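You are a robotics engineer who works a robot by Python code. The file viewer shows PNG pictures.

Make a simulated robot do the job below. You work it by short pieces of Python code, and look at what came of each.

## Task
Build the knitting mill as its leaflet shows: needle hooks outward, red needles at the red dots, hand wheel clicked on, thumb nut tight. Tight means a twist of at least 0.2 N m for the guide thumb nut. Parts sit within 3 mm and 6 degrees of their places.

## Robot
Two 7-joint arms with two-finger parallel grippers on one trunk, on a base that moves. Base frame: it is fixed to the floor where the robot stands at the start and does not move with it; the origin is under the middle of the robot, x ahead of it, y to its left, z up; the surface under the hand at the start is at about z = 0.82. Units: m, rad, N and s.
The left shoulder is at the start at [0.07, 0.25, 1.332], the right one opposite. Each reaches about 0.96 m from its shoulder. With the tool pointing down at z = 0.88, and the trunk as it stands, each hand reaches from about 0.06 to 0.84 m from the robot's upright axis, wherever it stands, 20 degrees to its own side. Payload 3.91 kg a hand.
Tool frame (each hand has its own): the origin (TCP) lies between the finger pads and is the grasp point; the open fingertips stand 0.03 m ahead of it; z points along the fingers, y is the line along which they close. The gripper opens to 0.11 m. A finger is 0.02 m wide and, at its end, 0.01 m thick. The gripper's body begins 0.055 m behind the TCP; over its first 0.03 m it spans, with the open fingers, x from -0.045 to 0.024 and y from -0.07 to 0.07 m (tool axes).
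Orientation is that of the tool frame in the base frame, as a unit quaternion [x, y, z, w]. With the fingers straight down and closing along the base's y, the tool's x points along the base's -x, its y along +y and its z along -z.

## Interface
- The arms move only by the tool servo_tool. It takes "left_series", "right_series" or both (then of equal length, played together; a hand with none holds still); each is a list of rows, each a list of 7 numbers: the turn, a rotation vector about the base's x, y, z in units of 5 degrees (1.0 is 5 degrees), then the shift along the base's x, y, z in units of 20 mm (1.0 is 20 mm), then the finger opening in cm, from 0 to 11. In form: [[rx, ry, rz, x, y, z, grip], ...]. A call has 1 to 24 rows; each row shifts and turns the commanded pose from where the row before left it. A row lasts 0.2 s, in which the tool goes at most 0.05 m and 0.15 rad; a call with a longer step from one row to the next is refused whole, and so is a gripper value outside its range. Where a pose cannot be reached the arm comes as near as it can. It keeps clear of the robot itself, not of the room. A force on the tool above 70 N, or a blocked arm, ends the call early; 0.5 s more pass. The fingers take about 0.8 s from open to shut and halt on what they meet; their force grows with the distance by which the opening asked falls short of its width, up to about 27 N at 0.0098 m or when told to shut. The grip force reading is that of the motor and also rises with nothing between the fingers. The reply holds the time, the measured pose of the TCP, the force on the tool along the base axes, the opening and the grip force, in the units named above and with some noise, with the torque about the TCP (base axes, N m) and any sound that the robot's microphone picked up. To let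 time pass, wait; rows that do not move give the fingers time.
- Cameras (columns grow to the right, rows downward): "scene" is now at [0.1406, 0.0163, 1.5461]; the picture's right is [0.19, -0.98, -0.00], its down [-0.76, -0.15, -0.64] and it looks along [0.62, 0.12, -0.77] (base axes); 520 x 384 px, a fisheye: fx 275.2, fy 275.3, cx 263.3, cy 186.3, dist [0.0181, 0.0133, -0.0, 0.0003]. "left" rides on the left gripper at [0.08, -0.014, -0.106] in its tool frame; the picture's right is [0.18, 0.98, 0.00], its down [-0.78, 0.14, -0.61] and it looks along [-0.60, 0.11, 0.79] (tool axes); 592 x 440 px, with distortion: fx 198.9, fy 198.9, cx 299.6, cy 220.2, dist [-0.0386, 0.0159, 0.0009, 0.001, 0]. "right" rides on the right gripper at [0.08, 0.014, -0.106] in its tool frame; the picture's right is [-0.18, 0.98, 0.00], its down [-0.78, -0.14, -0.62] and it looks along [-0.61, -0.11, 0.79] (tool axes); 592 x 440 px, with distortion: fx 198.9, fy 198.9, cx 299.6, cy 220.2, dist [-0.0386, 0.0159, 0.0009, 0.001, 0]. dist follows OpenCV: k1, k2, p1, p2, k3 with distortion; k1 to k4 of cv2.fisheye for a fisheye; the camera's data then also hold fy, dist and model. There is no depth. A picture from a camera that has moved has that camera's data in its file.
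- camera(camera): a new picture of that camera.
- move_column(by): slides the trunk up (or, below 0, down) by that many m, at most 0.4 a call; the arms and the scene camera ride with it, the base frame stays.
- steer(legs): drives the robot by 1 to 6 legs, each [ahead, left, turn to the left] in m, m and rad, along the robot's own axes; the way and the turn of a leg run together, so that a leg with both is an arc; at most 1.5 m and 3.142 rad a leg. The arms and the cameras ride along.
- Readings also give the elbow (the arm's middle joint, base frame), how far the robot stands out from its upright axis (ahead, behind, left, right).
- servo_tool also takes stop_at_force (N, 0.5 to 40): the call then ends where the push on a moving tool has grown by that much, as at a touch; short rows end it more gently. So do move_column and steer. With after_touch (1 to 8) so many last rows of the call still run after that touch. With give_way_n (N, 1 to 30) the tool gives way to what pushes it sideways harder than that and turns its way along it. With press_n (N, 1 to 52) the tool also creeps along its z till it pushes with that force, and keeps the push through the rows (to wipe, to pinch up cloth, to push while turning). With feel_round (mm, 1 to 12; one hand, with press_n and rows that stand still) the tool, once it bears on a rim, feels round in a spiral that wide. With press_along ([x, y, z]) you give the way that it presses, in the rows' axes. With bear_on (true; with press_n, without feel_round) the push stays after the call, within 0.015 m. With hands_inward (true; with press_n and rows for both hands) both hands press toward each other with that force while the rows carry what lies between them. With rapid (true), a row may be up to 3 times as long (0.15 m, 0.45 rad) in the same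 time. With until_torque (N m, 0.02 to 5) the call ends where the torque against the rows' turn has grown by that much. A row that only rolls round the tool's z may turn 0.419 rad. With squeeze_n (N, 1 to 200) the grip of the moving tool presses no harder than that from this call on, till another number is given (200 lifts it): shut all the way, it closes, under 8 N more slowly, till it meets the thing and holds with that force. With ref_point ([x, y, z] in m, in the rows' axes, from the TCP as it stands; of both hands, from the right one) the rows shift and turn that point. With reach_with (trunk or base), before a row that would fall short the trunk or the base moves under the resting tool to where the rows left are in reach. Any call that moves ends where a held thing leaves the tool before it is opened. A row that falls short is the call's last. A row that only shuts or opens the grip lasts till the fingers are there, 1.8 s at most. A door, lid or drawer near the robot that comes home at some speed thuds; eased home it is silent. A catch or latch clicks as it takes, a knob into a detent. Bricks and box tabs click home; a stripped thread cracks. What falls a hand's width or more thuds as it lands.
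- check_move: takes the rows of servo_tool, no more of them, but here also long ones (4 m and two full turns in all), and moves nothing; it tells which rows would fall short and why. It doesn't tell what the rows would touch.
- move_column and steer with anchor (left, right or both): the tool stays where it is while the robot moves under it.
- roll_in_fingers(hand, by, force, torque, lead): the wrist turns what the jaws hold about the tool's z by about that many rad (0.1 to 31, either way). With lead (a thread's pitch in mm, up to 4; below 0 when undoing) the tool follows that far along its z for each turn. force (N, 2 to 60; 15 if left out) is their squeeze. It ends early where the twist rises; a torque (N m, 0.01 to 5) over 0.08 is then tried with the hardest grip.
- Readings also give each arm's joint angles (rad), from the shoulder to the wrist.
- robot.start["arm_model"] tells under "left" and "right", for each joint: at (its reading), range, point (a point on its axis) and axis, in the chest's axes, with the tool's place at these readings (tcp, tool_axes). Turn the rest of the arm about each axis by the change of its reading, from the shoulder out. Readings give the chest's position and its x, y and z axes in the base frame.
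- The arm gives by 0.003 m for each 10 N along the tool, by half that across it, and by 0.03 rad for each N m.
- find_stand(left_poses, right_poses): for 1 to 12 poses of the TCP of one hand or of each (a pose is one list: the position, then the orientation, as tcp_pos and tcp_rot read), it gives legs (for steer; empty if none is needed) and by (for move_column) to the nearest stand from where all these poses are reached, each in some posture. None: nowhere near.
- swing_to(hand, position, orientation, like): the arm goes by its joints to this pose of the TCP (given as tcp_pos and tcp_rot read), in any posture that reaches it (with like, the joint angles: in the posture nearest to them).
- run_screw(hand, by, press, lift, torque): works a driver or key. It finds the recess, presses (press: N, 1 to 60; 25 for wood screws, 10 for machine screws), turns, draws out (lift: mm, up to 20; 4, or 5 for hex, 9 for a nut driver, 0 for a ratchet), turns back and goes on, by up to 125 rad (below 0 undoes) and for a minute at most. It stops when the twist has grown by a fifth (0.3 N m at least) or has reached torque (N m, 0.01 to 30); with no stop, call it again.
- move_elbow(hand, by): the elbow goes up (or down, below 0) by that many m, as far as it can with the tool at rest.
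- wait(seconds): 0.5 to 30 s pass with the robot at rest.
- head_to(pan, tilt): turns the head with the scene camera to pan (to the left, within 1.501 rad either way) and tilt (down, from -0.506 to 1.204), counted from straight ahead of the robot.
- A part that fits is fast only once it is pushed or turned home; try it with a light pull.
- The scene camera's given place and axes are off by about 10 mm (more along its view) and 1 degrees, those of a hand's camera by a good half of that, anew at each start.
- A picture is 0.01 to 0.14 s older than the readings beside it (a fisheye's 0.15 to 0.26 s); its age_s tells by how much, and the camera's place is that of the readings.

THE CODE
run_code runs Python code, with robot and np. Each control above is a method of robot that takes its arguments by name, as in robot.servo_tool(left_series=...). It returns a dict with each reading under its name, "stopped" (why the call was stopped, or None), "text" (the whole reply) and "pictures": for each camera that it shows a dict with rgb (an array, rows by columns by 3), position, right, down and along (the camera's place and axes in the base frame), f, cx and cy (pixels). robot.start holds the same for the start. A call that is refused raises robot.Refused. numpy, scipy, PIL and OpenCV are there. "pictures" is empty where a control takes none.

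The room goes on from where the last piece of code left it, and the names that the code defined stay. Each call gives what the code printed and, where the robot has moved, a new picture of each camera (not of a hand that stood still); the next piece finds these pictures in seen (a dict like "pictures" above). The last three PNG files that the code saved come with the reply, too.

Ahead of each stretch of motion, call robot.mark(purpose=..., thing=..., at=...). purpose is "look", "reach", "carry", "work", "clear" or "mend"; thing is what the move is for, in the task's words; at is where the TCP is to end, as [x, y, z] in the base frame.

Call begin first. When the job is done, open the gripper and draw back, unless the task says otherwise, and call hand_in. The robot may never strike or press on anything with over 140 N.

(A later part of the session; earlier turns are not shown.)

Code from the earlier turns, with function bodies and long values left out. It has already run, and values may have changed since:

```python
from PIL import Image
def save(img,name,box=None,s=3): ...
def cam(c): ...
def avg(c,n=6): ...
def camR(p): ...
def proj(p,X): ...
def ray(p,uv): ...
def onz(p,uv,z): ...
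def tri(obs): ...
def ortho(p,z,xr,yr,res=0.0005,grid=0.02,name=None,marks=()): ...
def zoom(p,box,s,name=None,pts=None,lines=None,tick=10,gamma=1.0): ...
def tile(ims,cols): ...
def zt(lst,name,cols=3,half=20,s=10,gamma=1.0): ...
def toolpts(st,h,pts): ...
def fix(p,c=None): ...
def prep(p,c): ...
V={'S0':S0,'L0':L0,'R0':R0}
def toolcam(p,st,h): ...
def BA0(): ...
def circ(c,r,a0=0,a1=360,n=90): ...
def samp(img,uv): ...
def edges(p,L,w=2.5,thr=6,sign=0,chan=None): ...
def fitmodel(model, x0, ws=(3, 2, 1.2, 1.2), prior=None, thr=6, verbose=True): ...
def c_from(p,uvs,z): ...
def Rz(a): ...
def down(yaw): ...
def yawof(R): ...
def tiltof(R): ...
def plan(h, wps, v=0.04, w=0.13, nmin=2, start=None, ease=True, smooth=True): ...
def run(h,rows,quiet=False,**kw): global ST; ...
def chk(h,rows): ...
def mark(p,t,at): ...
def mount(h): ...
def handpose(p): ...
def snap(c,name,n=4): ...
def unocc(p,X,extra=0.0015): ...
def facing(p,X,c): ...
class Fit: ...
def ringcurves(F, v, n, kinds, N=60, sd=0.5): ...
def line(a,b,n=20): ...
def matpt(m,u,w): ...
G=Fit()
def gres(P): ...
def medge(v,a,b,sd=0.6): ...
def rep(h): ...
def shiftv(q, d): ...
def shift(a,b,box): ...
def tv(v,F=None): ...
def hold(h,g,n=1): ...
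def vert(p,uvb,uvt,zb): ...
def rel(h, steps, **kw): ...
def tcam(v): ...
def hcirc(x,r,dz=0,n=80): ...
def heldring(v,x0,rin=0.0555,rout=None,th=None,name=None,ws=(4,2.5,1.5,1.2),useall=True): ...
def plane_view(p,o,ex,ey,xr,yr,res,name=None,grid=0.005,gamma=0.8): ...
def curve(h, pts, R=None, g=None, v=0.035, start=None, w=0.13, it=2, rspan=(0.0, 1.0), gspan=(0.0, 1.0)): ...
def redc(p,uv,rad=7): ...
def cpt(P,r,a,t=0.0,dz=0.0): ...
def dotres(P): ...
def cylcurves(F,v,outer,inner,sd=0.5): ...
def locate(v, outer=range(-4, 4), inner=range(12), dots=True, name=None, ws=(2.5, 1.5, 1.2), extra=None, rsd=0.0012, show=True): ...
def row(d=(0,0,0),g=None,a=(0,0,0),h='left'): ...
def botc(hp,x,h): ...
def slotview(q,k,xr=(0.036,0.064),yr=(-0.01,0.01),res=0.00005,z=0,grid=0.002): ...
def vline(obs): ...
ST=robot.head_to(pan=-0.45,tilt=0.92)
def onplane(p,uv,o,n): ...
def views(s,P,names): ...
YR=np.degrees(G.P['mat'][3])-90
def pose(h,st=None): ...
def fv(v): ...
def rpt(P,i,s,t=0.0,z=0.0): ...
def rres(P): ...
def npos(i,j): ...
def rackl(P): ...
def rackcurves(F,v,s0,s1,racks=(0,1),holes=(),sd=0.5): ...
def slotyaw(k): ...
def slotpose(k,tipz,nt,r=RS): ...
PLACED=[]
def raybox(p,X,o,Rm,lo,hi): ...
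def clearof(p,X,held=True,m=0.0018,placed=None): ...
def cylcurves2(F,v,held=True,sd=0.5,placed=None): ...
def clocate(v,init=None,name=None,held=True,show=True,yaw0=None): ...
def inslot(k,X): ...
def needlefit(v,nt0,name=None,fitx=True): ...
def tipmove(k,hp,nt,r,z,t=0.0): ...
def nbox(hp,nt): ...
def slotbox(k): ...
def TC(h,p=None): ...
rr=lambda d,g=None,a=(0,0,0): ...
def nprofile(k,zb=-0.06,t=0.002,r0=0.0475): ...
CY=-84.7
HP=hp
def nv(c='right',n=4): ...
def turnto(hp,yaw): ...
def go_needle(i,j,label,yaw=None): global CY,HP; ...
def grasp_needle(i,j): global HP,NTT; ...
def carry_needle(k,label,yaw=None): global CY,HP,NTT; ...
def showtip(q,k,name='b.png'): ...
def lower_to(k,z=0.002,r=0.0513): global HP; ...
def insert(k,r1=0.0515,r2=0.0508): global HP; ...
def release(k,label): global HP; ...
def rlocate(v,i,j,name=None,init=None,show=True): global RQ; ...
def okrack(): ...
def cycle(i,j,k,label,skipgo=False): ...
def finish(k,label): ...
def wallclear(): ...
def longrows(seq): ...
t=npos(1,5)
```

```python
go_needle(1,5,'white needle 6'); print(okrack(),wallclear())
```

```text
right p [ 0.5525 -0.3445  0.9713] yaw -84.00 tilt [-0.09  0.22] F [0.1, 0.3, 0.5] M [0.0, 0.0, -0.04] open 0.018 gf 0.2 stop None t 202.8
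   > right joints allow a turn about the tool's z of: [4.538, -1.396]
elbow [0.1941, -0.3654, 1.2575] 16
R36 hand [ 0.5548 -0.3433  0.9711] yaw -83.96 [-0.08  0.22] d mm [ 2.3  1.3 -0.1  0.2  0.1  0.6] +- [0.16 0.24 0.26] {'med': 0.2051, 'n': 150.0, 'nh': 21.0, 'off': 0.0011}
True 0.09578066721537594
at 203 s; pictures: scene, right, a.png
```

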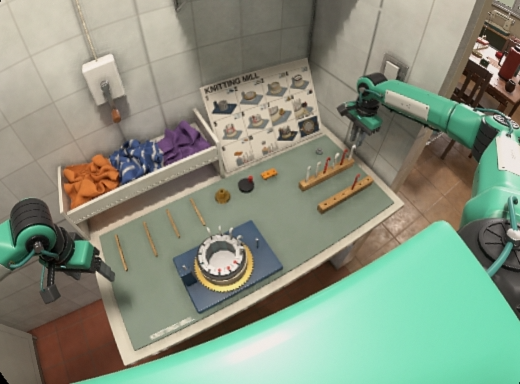

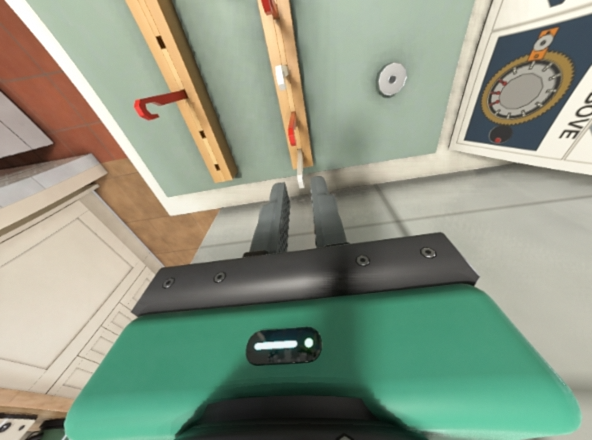

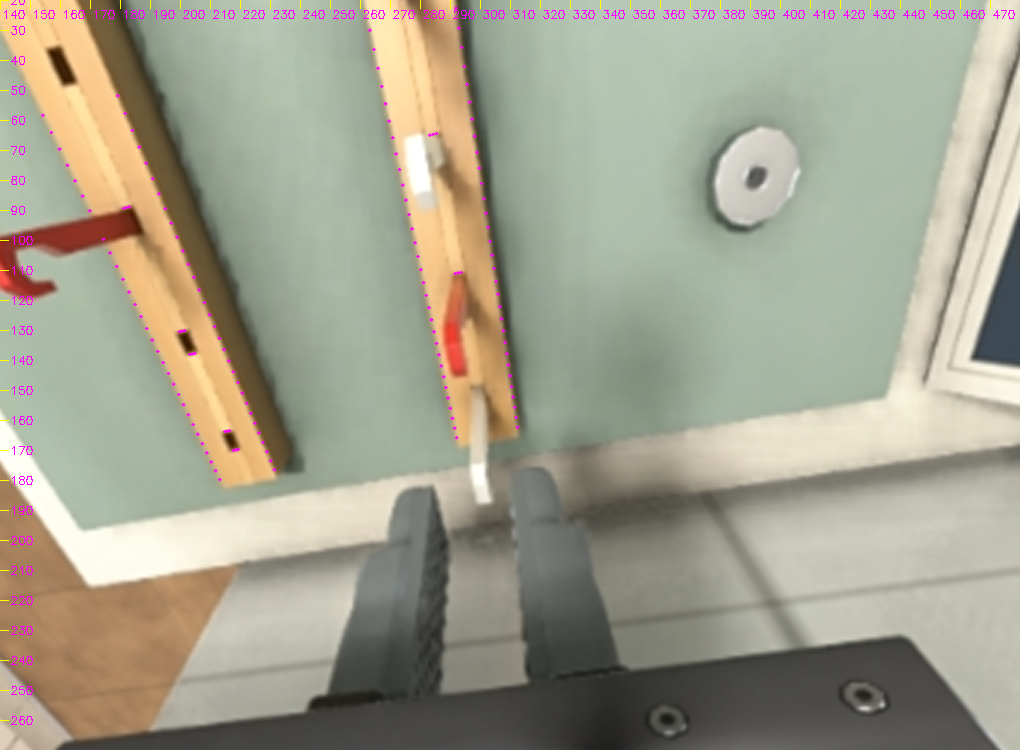

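```python
cycle(1,5,1,'white needle 6',skipgo=True)
Image.fromarray(np.rot90(zoom(V['R36'],(450,0,592,175),7,tick=0),1).copy()).save('d.png')
```

```text
right p [ 0.5546 -0.3434  0.925 ] yaw -83.90 tilt [-0.17  0.36] F [0.5, -0.1, -1.0] M [0.04, -0.02, 0.01] open 0.0037 gf 16.1 stop None t 205.0
   > right joints allow a turn about the tool's z of: [4.538, -1.396]
R37 hand [ 0.5556 -0.3419  0.9263] yaw -83.85 [-0.15  0.38] d mm [1.  1.5 1.3 0.5 0.3 0.9] +- [0.12 0.21 0.21] {'med': 0.2484, 'n': 138.0, 'nh': 20.0, 'off': 0.001}
foot in tool [-0.0005  0.      0.096 ]
right p [0.4308 0.2107 1.0248] yaw 35.38 tilt [0.25 0.2 ] F [0.8, 0.1, -1.2] M [0.02, -0.02, 0.02] open 0.0038 gf 16.7 stop None t 211.6
   > right joints allow a turn about the tool's z of: [5.411, -0.698]
R38 hand [0.4314 0.2095 1.0244] yaw 35.23 [0.25 0.22] d [ 0.6 -1.2 -0.4  0.   0.3 -2.6] +- [0.18 0.2  0.27] b [-0.01] med 0.20 154 dots 3
tip r,t,z [ 0.0494 -0.0008  0.0106]
right p [0.4321 0.2135 1.016 ] yaw 35.38 tilt [0.24 0.19] F [0.8, -0.7, -0.4] M [0.01, 0.0, 0.0] open 0.0038 gf 15.6 stop None t 212.4
   > right joints allow a turn about the tool's z of: [5.411, -0.698]
R39 hand [0.4332 0.2113 1.0164] yaw 35.20 [0.24 0.21] d [ 1.1 -2.2  0.4 -0.   0.4 -3.1] +- [0.17 0.19 0.25] b [0.07] med 0.21 154 dots 3
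tip r,t,z [ 0.0519 -0.0004  0.0026]
right p [0.4299 0.212  0.9569] yaw 35.39 tilt [0.22 0.26] F [-0.7, 0.9, -0.4] M [0.03, 0.0, 0.02] open 0.0038 gf 16.0 stop stopped in row 17 (right hand): the force on the tool changed by as much as was asked; the commanded pose now lies on the row's line, as far along as the tool got t 216.6
   > right joints allow a turn about the tool's z of: [5.585, -0.698]
   > stopped in row 17 (right hand): the force on the tool changed by as much as was asked; the commanded pose now lies on the row's line, as far along as the tool got
R40 hand [0.4317 0.2107 0.9572] yaw 35.23 [0.22 0.3 ] d [ 1.8 -1.3  0.3  0.1  0.6 -2.8] +- [0.09 0.12 0.16] b [-0.07] med 0.24 141 dots 3
tip r,t,z [ 0.0502  0.     -0.0567]
R41 hand [0.4314 0.2116 1.0058] yaw 35.20 [0.21 0.26] d [-0.4 -1.9  1.1  0.   0.4 -4.1] +- [0.15 0.18 0.23] b [0.01] med 0.21 154 dots 3
at 218 s; pictures: scene, right, b.png, c.png, d.png
```

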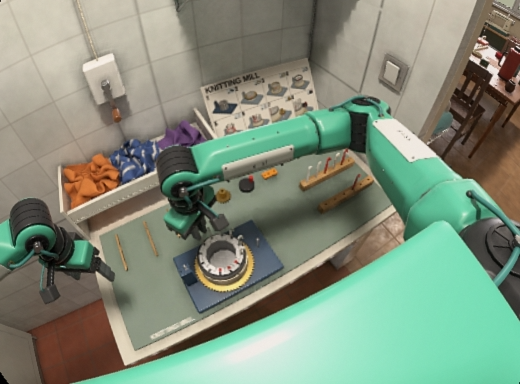

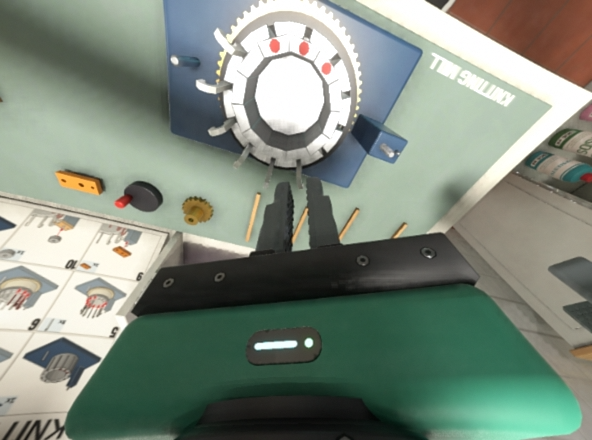

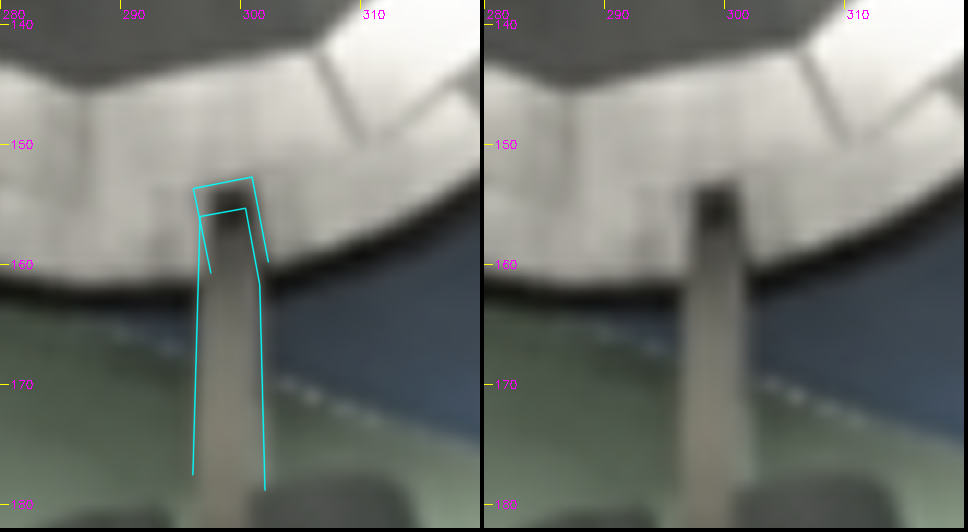

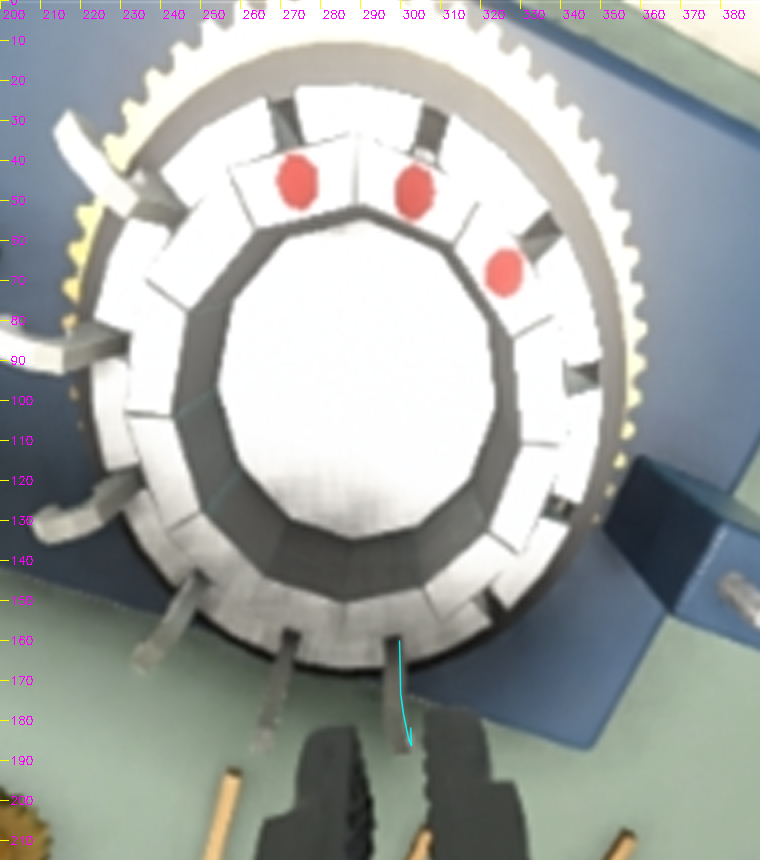

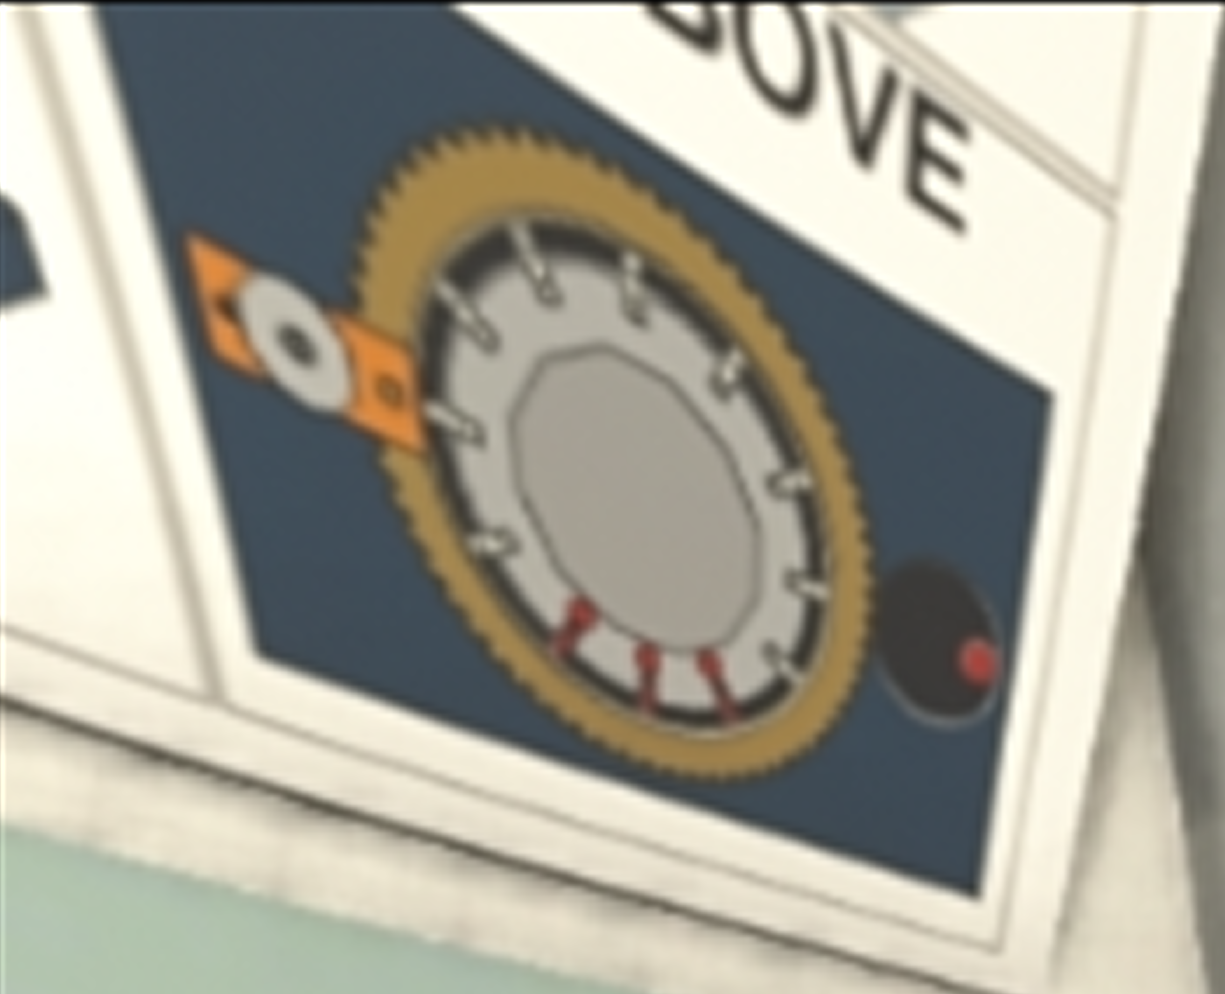

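```python
cycle(1,3,2,'white needle 7')
```

```text
right p [ 0.5479 -0.2667  0.9698] yaw -84.11 tilt [0.02 0.03] F [0.5, 0.8, -0.4] M [0.01, 0.01, 0.0] open 0.0181 gf 0.0 stop None t 223.2
   > right joints allow a turn about the tool's z of: [4.363, -1.571]
elbow [0.2009, -0.3618, 1.2495] 20
R42 hand [ 0.5482 -0.2662  0.9699] yaw -84.12 [0.03 0.04] d mm [ 0.3  0.6  0.1  0.2  0.2 -0.2] +- [0.15 0.22 0.25] {'med': 0.1735, 'n': 186.0, 'nh': 21.0, 'off': 0.0026}
right p [ 0.5453 -0.2685  0.9281] yaw -84.19 tilt [-0.    0.19] F [-0.5, -0.4, 1.1] M [0.06, 0.03, 0.03] open 0.0037 gf 16.9 stop None t 225.2
   > right joints allow a turn about the tool's z of: [4.363, -1.571]
R43 hand [ 0.5475 -0.2676  0.9274] yaw -84.08 [0.03 0.21] d mm [ 2.3  0.9 -0.7  0.5  0.4  1.9] +- [0.11 0.19 0.21] {'med': 0.2123, 'n': 171.0, 'nh': 21.0, 'off': 0.0005}
foot in tool [0.     0.0002 0.0971]
right p [0.41   0.228  1.0257] yaw 65.75 tilt [0.18 0.06] F [-0.3, 0.0, -0.3] M [0.04, 0.0, 0.0] open 0.0038 gf 13.0 stop None t 232.0
   > right joints allow a turn about the tool's z of: [5.76, -0.349]
R44 hand [0.4119 0.2263 1.0254] yaw 65.53 [0.17 0.07] d [ 1.9 -1.7 -0.3 -0.1  0.2 -4. ] +- [0.19 0.2  0.27] b [0.02] med 0.20 148 dots 3
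tip r,t,z [ 0.0493 -0.0008  0.0104]
right p [0.4104 0.2301 1.0179] yaw 65.73 tilt [0.26 0.07] F [0.0, 0.3, -0.7] M [0.0, -0.05, -0.07] open 0.0038 gf 12.9 stop None t 233.0
   > right joints allow a turn about the tool's z of: [5.934, -0.349]
R45 hand [0.4122 0.2287 1.0178] yaw 65.53 [0.26 0.08] d [ 1.8 -1.5 -0.  -0.1  0.3 -3.4] +- [0.18 0.19 0.26] b [-0.01] med 0.21 147 dots 3
tip r,t,z [ 0.0517 -0.0001  0.0028]
right p [0.4107 0.2301 0.9577] yaw 65.79 tilt [0.22 0.05] F [-0.1, 0.0, -0.9] M [0.03, 0.0, 0.04] open 0.0038 gf 13.7 stop stopped in row 17 (right hand): the force on the tool changed by as much as was asked; the commanded pose now lies on the row's line, as far along as the tool got t 237.1
   > right joints allow a turn about the tool's z of: [6.109, -0.349]
   > stopped in row 17 (right hand): the force on the tool changed by as much as was asked; the commanded pose now lies on the row's line, as far along as the tool got
R46 hand [0.4117 0.2282 0.958 ] yaw 65.58 [0.21 0.08] d [ 1.  -1.9  0.3 -0.1  0.4 -3.8] +- [0.1  0.1  0.16] b [-0.05] med 0.21 137 dots 3
tip r,t,z [ 0.051   0.0002 -0.057 ]
R47 hand [0.411  0.2289 1.0059] yaw 65.53 [0.14 0.11] d [ 1.2 -1.6  0.7 -0.   0.3 -3.2] +- [0.17 0.17 0.23] b [0.02] med 0.20 147 dots 3
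at 239 s; pictures: scene, right, a.png, b.png, c.png
```

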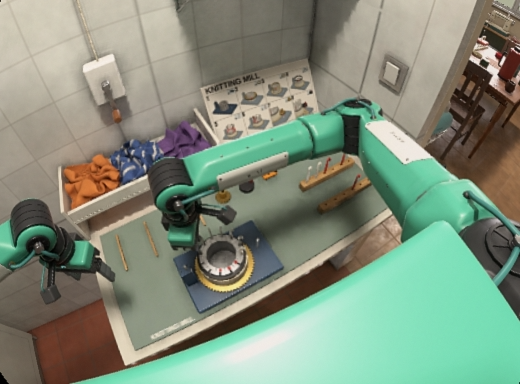

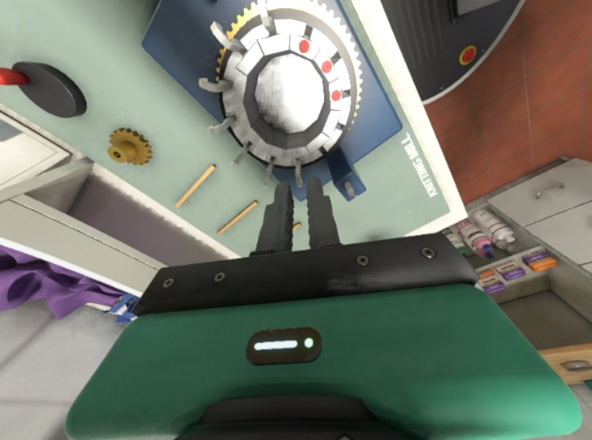

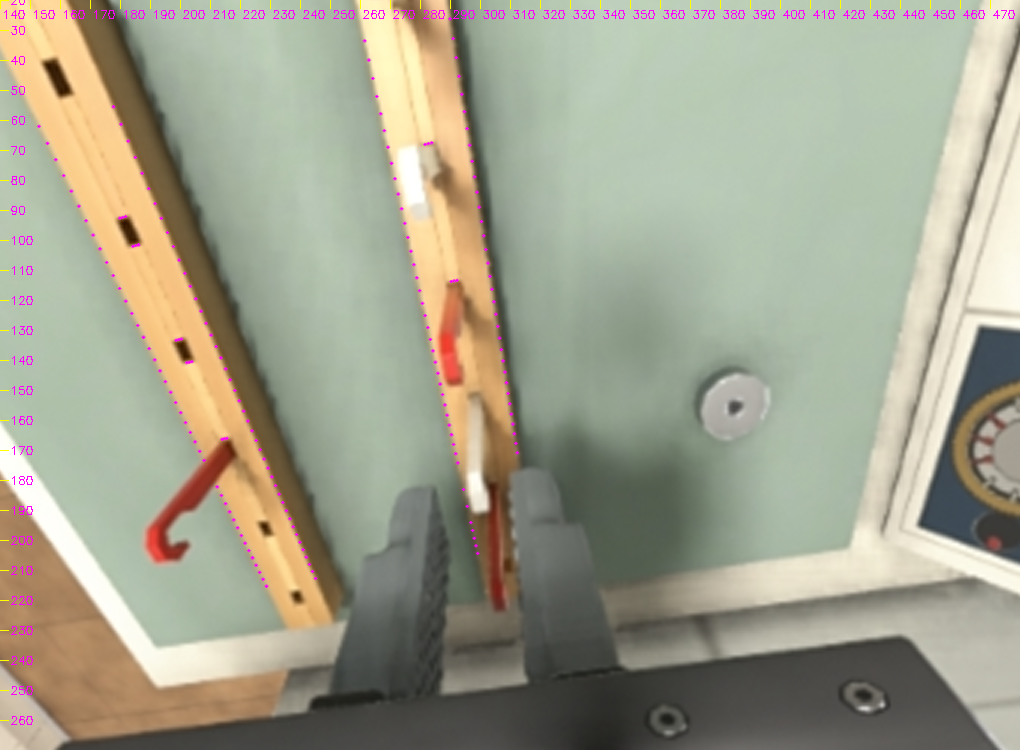

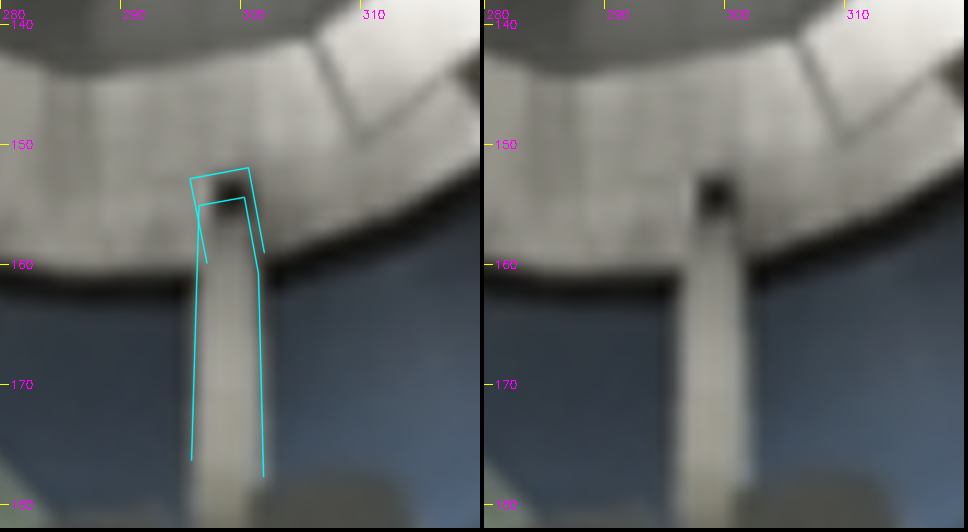

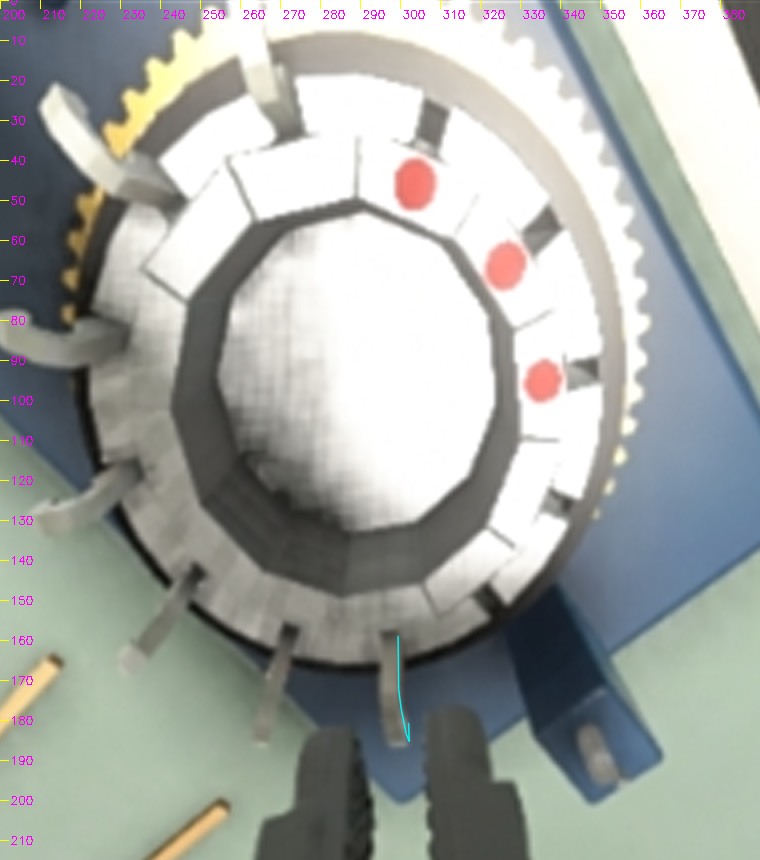

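```python
cycle(1,0,3,'white needle 8')
```

```text
right p [ 0.5345 -0.1552  0.9722] yaw -84.03 tilt [0.16 0.17] F [-0.3, 0.2, -0.5] M [-0.02, 0.02, -0.03] open 0.0178 gf 0.0 stop None t 244.2
   > right joints allow a turn about the tool's z of: [4.189, -1.92]
elbow [0.2208, -0.3455, 1.2298] 22
R48 hand [ 0.5361 -0.1545  0.9719] yaw -84.05 [0.16 0.17] d mm [ 1.5  0.7 -0.3  0.   0.  -0.4] +- [0.19 0.23 0.38] {'med': 0.1827, 'n': 100.0, 'nh': 22.0, 'off': 0.0003}
right p [ 0.5347 -0.1549  0.9275] yaw -83.97 tilt [-0.05  0.03] F [-0.2, -0.3, 0.2] M [-0.01, 0.03, -0.01] open 0.0038 gf 13.6 stop None t 246.8
   > right joints allow a turn about the tool's z of: [4.189, -1.92]
R49 hand [ 0.5366 -0.1546  0.9265] yaw -83.98 [-0.04  0.03] d mm [ 1.9  0.3 -1.   0.1 -0.  -0.2] +- [0.17 0.21 0.34] {'med': 0.1951, 'n': 84.0, 'nh': 22.0, 'off': 0.0006}
foot in tool [ 0.0001 -0.0006  0.0962]
right p [0.3857 0.2336 1.0247] yaw 96.19 tilt [0.14 0.12] F [-0.6, -0.1, 0.0] M [0.03, -0.01, 0.01] open 0.0038 gf 13.4 stop None t 254.6
   > right joints allow a turn about the tool's z of: [0.0, -6.109]
R50 hand [0.3864 0.2319 1.0241] yaw 95.94 [0.13 0.12] d [ 0.7 -1.7 -0.6 -0.1  0.  -4.4] +- [0.2  0.18 0.26] b [0.04] med 0.19 140 dots 3
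tip r,t,z [ 0.0504 -0.0007  0.01  ]
right p [0.3838 0.2353 1.015 ] yaw 95.70 tilt [0.05 0.15] F [-0.1, -0.4, -0.6] M [0.03, 0.0, -0.05] open 0.0038 gf 13.8 stop None t 255.5
   > right joints allow a turn about the tool's z of: [0.0, -6.109]
R51 hand [0.3858 0.233  1.016 ] yaw 95.54 [0.04 0.15] d [ 2.  -2.3  1.  -0.1  0.  -2.9] +- [0.19 0.17 0.24] b [0.03] med 0.20 140 dots 3
tip r,t,z [ 0.0515 -0.0001  0.0019]
right p [0.384  0.2347 0.9562] yaw 95.75 tilt [0.07 0.24] F [-0.1, -0.8, 0.2] M [-0.01, -0.01, -0.01] open 0.0038 gf 13.9 stop stopped in row 17 (right hand): the force on the tool changed by as much as was asked; the commanded pose now lies on the row's line, as far along as the tool got t 259.7
   > right joints allow a turn about the tool's z of: [0.175, -6.283]
   > stopped in row 17 (right hand): the force on the tool changed by as much as was asked; the commanded pose now lies on the row's line, as far along as the tool got
R52 hand [0.3861 0.2323 0.9572] yaw 95.51 [0.06 0.23] d [ 2.2 -2.4  1.  -0.3 -0.  -4.1] +- [0.11 0.08 0.16] b [-0.03] med 0.21 128 dots 3
tip r,t,z [ 0.0507 -0.0003 -0.0569]
R53 hand [0.3857 0.2328 1.005 ] yaw 95.48 [0.08 0.24] d [ 2.5 -1.1  0.6 -0.2 -0.  -2.3] +- [0.18 0.15 0.23] b [0.] med 0.20 139 dots 3
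at 261 s; pictures: scene, right, a.png, b.png, c.png
```

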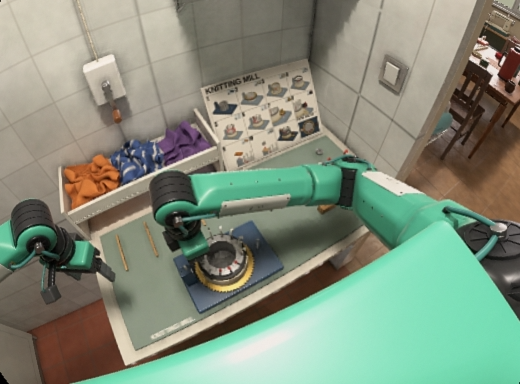

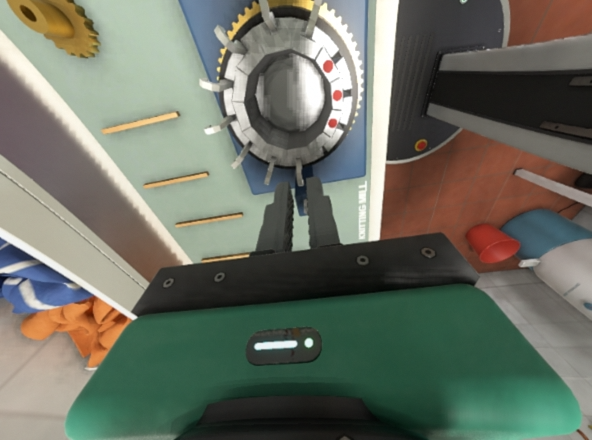

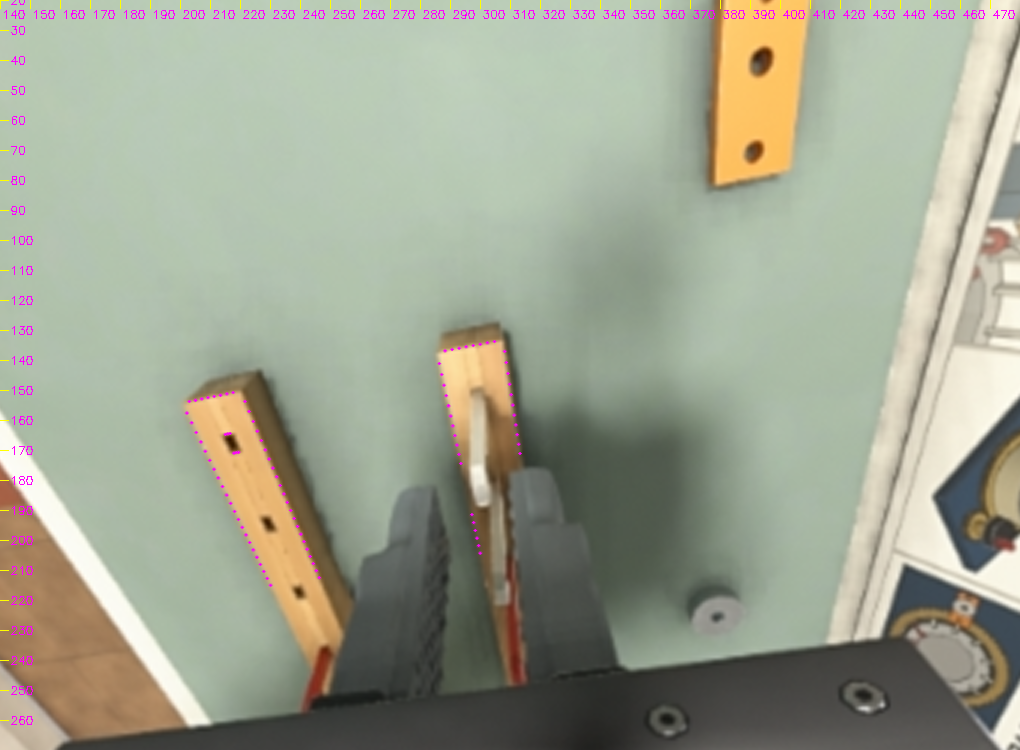

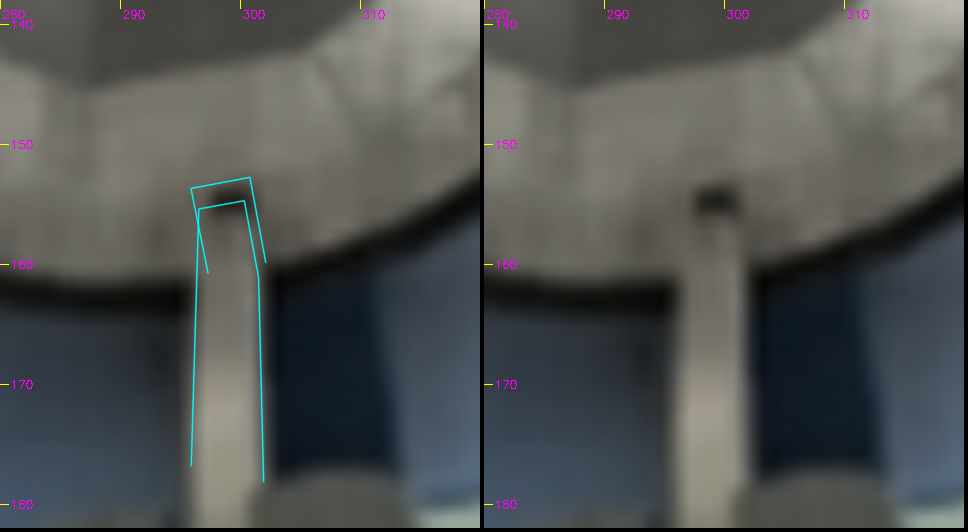

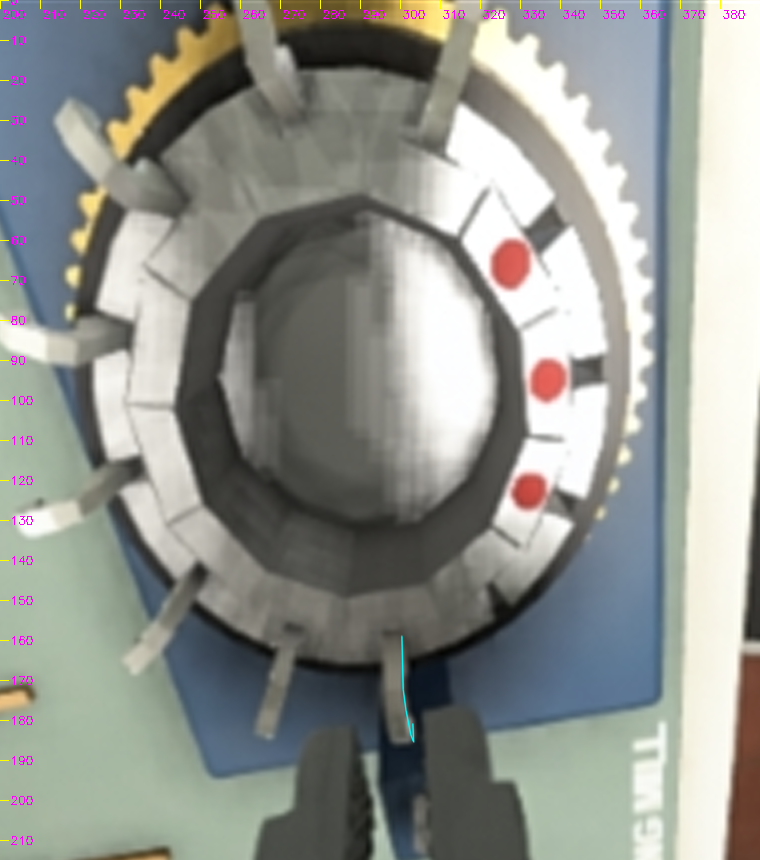

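```python
print(ST['right_elbow'],ST['right_joint angles'],CY)
cycle(1,1,4,'white needle 9')
```

```text
[0.3416, -0.1199, 1.0936] [0.878, 0.351, -1.255, 2.059, -2.143, 1.883, 2.981] -264.2438306030883
right p [ 0.5372 -0.1924  0.9735] yaw -83.87 tilt [0.02 0.53] F [-0.7, 0.1, 0.8] M [0.02, 0.01, -0.01] open 0.0178 gf 0.0 stop None t 267.8
   > right joints allow a turn about the tool's z of: [4.189, -1.745]
elbow [0.2141, -0.3529, 1.2536] 26
R54 hand [ 0.539  -0.192   0.9726] yaw -83.84 [0.03 0.53] d mm [ 1.8  0.5 -1.   0.2  0.   0.5] +- [0.16 0.18 0.29] {'med': 0.1941, 'n': 149.0, 'nh': 34.0, 'off': 0.001}
right p [ 0.5399 -0.1945  0.9278] yaw -83.82 tilt [-0.05  0.5 ] F [0.4, 0.1, 0.2] M [0.01, 0.06, 0.0] open 0.0037 gf 13.3 stop None t 270.5
   > right joints allow a turn about the tool's z of: [4.189, -1.745]
R55 hand [ 0.541  -0.193   0.9273] yaw -83.83 [-0.05  0.51] d mm [ 1.1  1.5 -0.6  0.   0.2 -0.2] +- [0.12 0.13 0.24] {'med': 0.2029, 'n': 134.0, 'nh': 34.0, 'off': 0.001}
foot in tool [ 0.0008 -0.0003  0.097 ]
right p [0.3572 0.225  1.0263] yaw 125.79 tilt [-0.19  0.08] F [-0.4, 0.4, -0.9] M [-0.03, 0.03, 0.0] open 0.0037 gf 14.1 stop None t 277.3
   > right joints allow a turn about the tool's z of: [0.524, -5.76]
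R56 hand [0.3609 0.2236 1.0261] yaw 125.47 [-0.2   0.08] d [ 3.7 -1.4 -0.2 -0.1  0.  -5.6] +- [0.21 0.18 0.27] b [0.02] med 0.21 133 dots 3
tip r,t,z [ 0.0503 -0.0002  0.0112]
right p [0.3585 0.2266 1.0166] yaw 125.67 tilt [-0.26 -0.14] F [0.1, 0.0, -0.5] M [-0.01, -0.02, 0.01] open 0.0037 gf 13.8 stop None t 278.1
   > right joints allow a turn about the tool's z of: [0.524, -5.76]
R57 hand [0.3603 0.2247 1.0167] yaw 125.52 [-0.27 -0.13] d [ 1.8 -1.9  0.1 -0.2  0.  -2.6] +- [0.2  0.17 0.25] b [0.02] med 0.20 132 dots 3
tip r,t,z [ 0.0513 -0.0006  0.0019]
right p [0.3572 0.2251 0.957 ] yaw 125.68 tilt [-0.21  0.03] F [0.0, 0.9, 0.2] M [0.0, -0.02, -0.02] open 0.0037 gf 13.5 stop stopped in row 17 (right hand): the force on the tool changed by as much as was asked; the commanded pose now lies on the row's line, as far along as the tool got t 282.2
   > right joints allow a turn about the tool's z of: [0.698, -5.934]
   > stopped in row 17 (right hand): the force on the tool changed by as much as was asked; the commanded pose now lies on the row's line, as far along as the tool got
R58 hand [0.3599 0.2241 0.9578] yaw 125.57 [-0.22  0.03] d [ 2.7 -1.   0.8 -0.2  0.1 -1.9] +- [0.12 0.08 0.16] b [-0.02] med 0.21 117 dots 3
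tip r,t,z [ 0.0512  0.0003 -0.0571]
R59 hand [0.3604 0.2238 1.006 ] yaw 125.52 [-0.24 -0.04] d [ 1.5 -2.8  2.7 -0.2 -0.  -1.5] +- [0.18 0.15 0.23] b [-0.01] med 0.20 131 dots 3
at 284 s; pictures: scene, right, a.png, b.png, c.png
```

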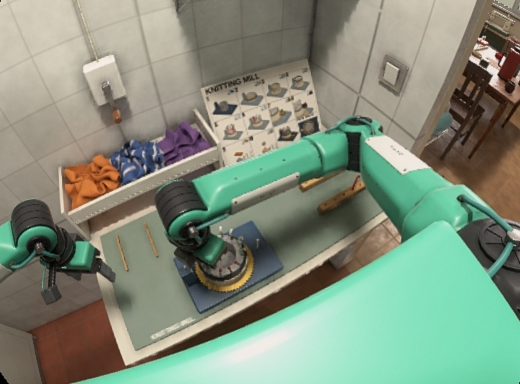

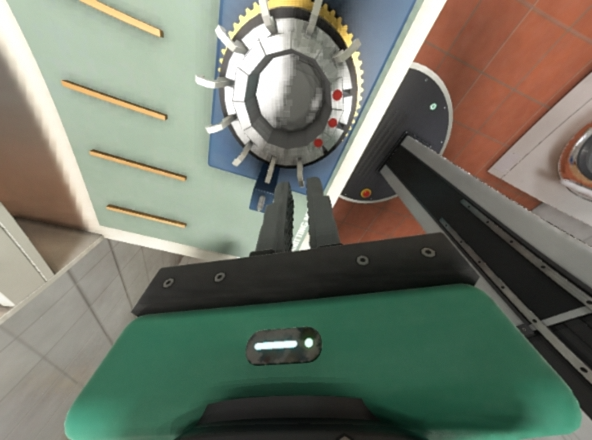

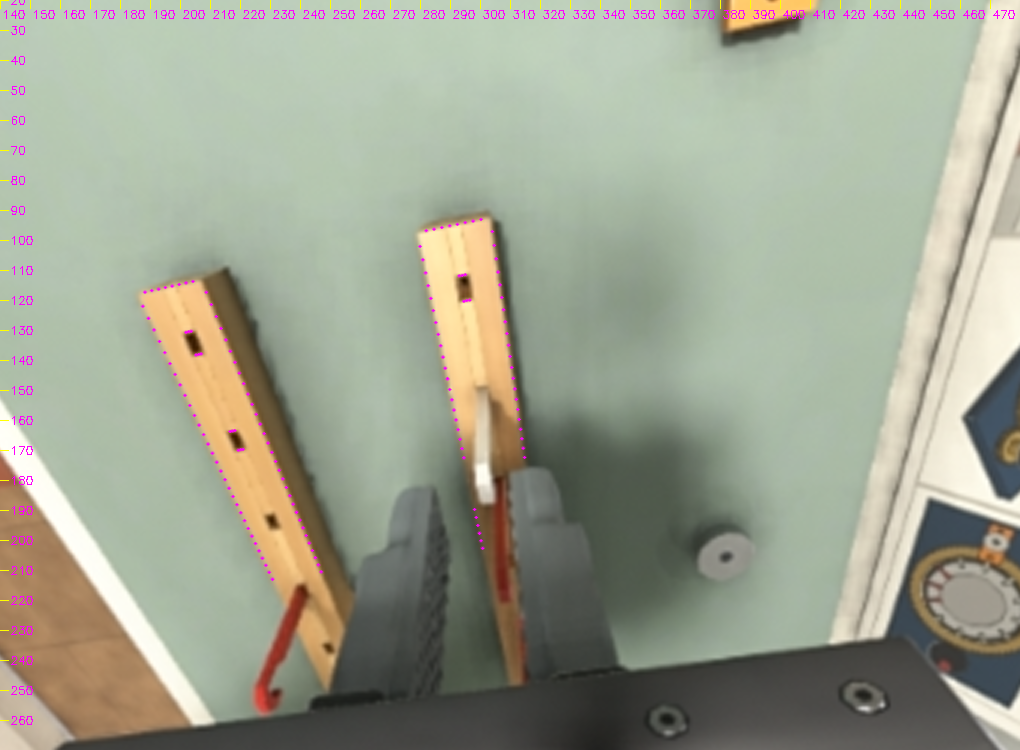

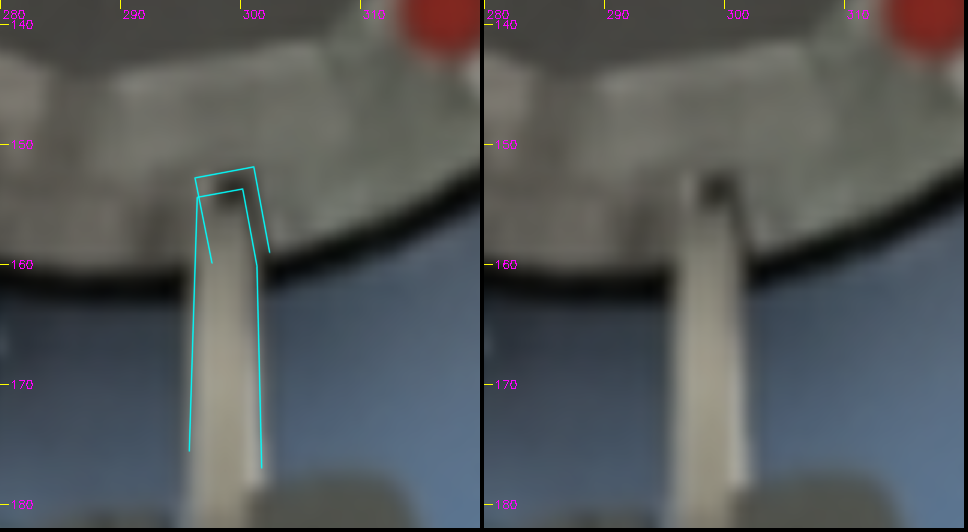

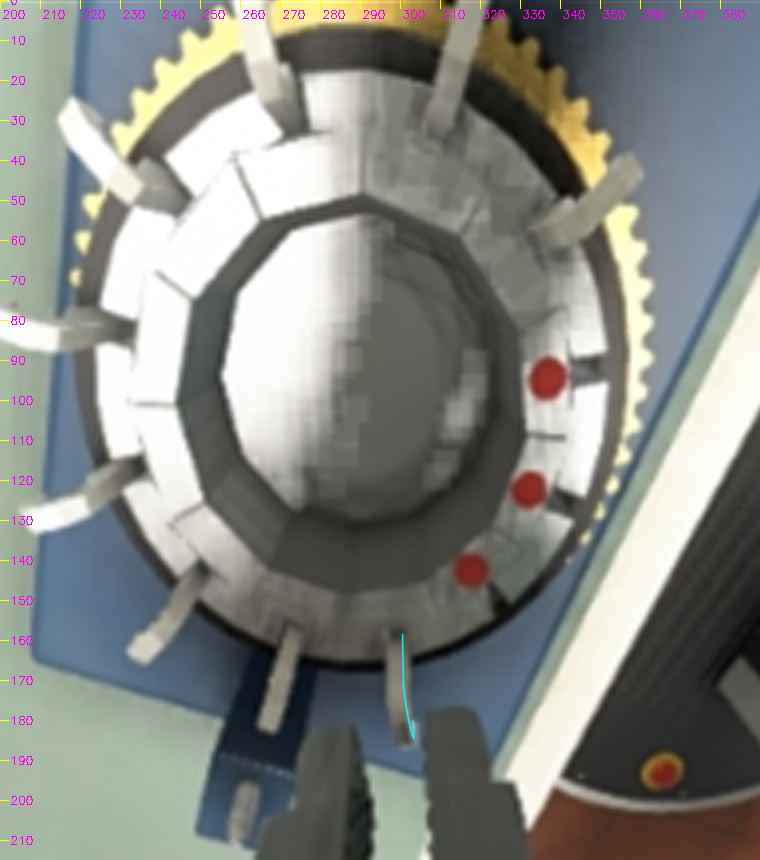

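```python
CURK=None
def clocate(v,init=None,name=None,held=True,show=True):
    F=Fit()
    for n in('cyl','cy2'): F.add(n,G.P[n]); F.fixed.add(n)
    d='d_'+v; F.add(d,np.zeros(6),[.005]*3+[.0015,.0015,.008])
    if init is not None: F.P[d][:3]=init-handpose(fv(v))[0]
    p=F.views(F.P,[v])[v]; X=np.array([cpt(G.P,G.P['cy2'][1],a,0,0.0002) for a in(150,180,210)])
    ok=unocc(p,X,0.004)&clearof(p,X,held,0.0045)&np.array([k not in PLACED and k!=CURK for k in(5,6,7)]); X=X[ok]; D=[]
    for u in proj(p,X):
        u=redc(p,u,8); D.append(redc(p,u,7))
    if len(X): F.ex.append(lambda P:((proj(F.views(P,[v])[v],X)-D)/0.3).ravel())
    cylcurves2(F,v,held)
    F.solve(ws=(4,3,2,1.5,1.2),show=False); q=F.views(F.P,[v])[v]; hp=handpose(q)
    if show: print(v,'hand',hp[0],'yaw %.2f'%yawof(hp[1]),np.round(tiltof(hp[1])[:2],2),'d',np.round(F.P[d]*1000,1),'+-',np.round(F.sd[d][:3]*1000,2),'b',np.round(F.P['b_'+v]*1000,2),'med %.2f'%np.median(abs(F.sol.fun)),len(F.sol.fun),'dots',len(X))
    if name:
        c=proj(q,G.P['cyl'][:3]); F.draw(v,(int(c[0])-85,int(c[1])-85,int(c[0])+85,int(c[1])+100),6,name)
    return hp,q
sv_=list(PLACED); PLACED+= [5,6,7]; clocate('R56',init=np.array([0.3609,0.2236,1.0261])+[0.002,-0.002,0.001]); PLACED[:]=sv_
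CURK=5
cycle(1,2,5,'red needle 1')
```

```text
R56 hand [0.3607 0.2234 1.0261] yaw 125.71 [-0.19  0.08] d [ 3.6 -1.5 -0.3 -0.1 -0.  -1.4] +- [0.35 0.28 0.28] b [0.02] med 0.20 108 dots 0
right p [ 0.5392 -0.2302  0.9722] yaw -83.83 tilt [-0.09 -0.23] F [-0.1, -0.7, -0.3] M [-0.02, 0.0, 0.01] open 0.0181 gf 0.0 stop None t 289.4
   > right joints allow a turn about the tool's z of: [4.189, -1.745]
elbow [0.2112, -0.3608, 1.2844] 22
R60 hand [ 0.5412 -0.2289  0.9725] yaw -83.85 [-0.06 -0.23] d mm [ 2.1  1.2  0.3  0.4  0.1 -0.3] +- [0.15 0.17 0.23] {'med': 0.2002, 'n': 202.0, 'nh': 46.0, 'off': 0.0025}
right p [ 0.5423 -0.2309  0.9266] yaw -83.97 tilt [0.09 0.04] F [0.1, 0.2, 0.3] M [-0.01, 0.01, 0.01] open 0.0038 gf 13.6 stop None t 291.9
   > right joints allow a turn about the tool's z of: [4.189, -1.745]
R61 hand [ 0.5439 -0.2299  0.9262] yaw -83.85 [0.11 0.04] d mm [ 1.7  1.  -0.4  0.3  0.1  2. ] +- [0.1  0.12 0.19] {'med': 0.1995, 'n': 183.0, 'nh': 46.0, 'off': 0.0009}
foot in tool [-0.     -0.0003  0.0959]
right p [0.3422 0.2044 1.0245] yaw 155.87 tilt [0.1  0.25] F [0.2, -0.2, -0.3] M [0.0, -0.01, -0.02] open 0.0038 gf 13.9 stop None t 297.7
   > right joints allow a turn about the tool's z of: [1.047, -5.236]
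R62 hand [0.3454 0.2028 1.0247] yaw 155.65 [0.09 0.25] d [ 3.2 -1.7  0.2 -0.2 -0.1 -3.9] +- [0.2  0.21 0.27] b [0.01] med 0.19 120 dots 2
tip r,t,z [ 0.0504 -0.0009  0.0109]
right p [0.34   0.2028 1.0164] yaw 155.84 tilt [0.07 0.24] F [-0.2, 0.6, -0.2] M [0.01, -0.03, 0.03] open 0.0038 gf 14.3 stop None t 298.7
   > right joints allow a turn about the tool's z of: [1.047, -5.236]
R63 hand [0.343  0.202  1.0164] yaw 155.85 [0.06 0.24] d [ 2.9 -0.9  0.  -0.1 -0.   0.1] +- [0.18 0.2  0.26] b [-0.01] med 0.22 121 dots 2
tip r,t,z [0.0522 0.0008 0.0026]
right p [0.3419 0.2043 0.9576] yaw 155.86 tilt [0.12 0.31] F [0.4, -0.2, -0.4] M [0.02, 0.01, 0.04] open 0.0038 gf 13.2 stop stopped in row 17 (right hand): the force on the tool changed by as much as was asked; the commanded pose now lies on the row's line, as far along as the tool got t 302.7
   > right joints allow a turn about the tool's z of: [1.222, -5.411]
   > stopped in row 17 (right hand): the force on the tool changed by as much as was asked; the commanded pose now lies on the row's line, as far along as the tool got
R64 hand [0.3449 0.2024 0.9571] yaw 155.88 [0.11 0.32] d [ 3.  -1.8 -0.5 -0.1  0.2  0.2] +- [0.1  0.13 0.16] b [-0.05] med 0.21 110 dots 2
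tip r,t,z [ 0.0509 -0.0004 -0.0567]
R65 hand [0.3451 0.2022 1.0049] yaw 155.62 [0.05 0.35] d [ 4.6 -0.7  0.3 -0.1 -0.1 -3.6] +- [0.17 0.18 0.24] b [-0.01] med 0.22 121 dots 2
at 304 s; pictures: scene, right, a.png, b.png, c.png
```

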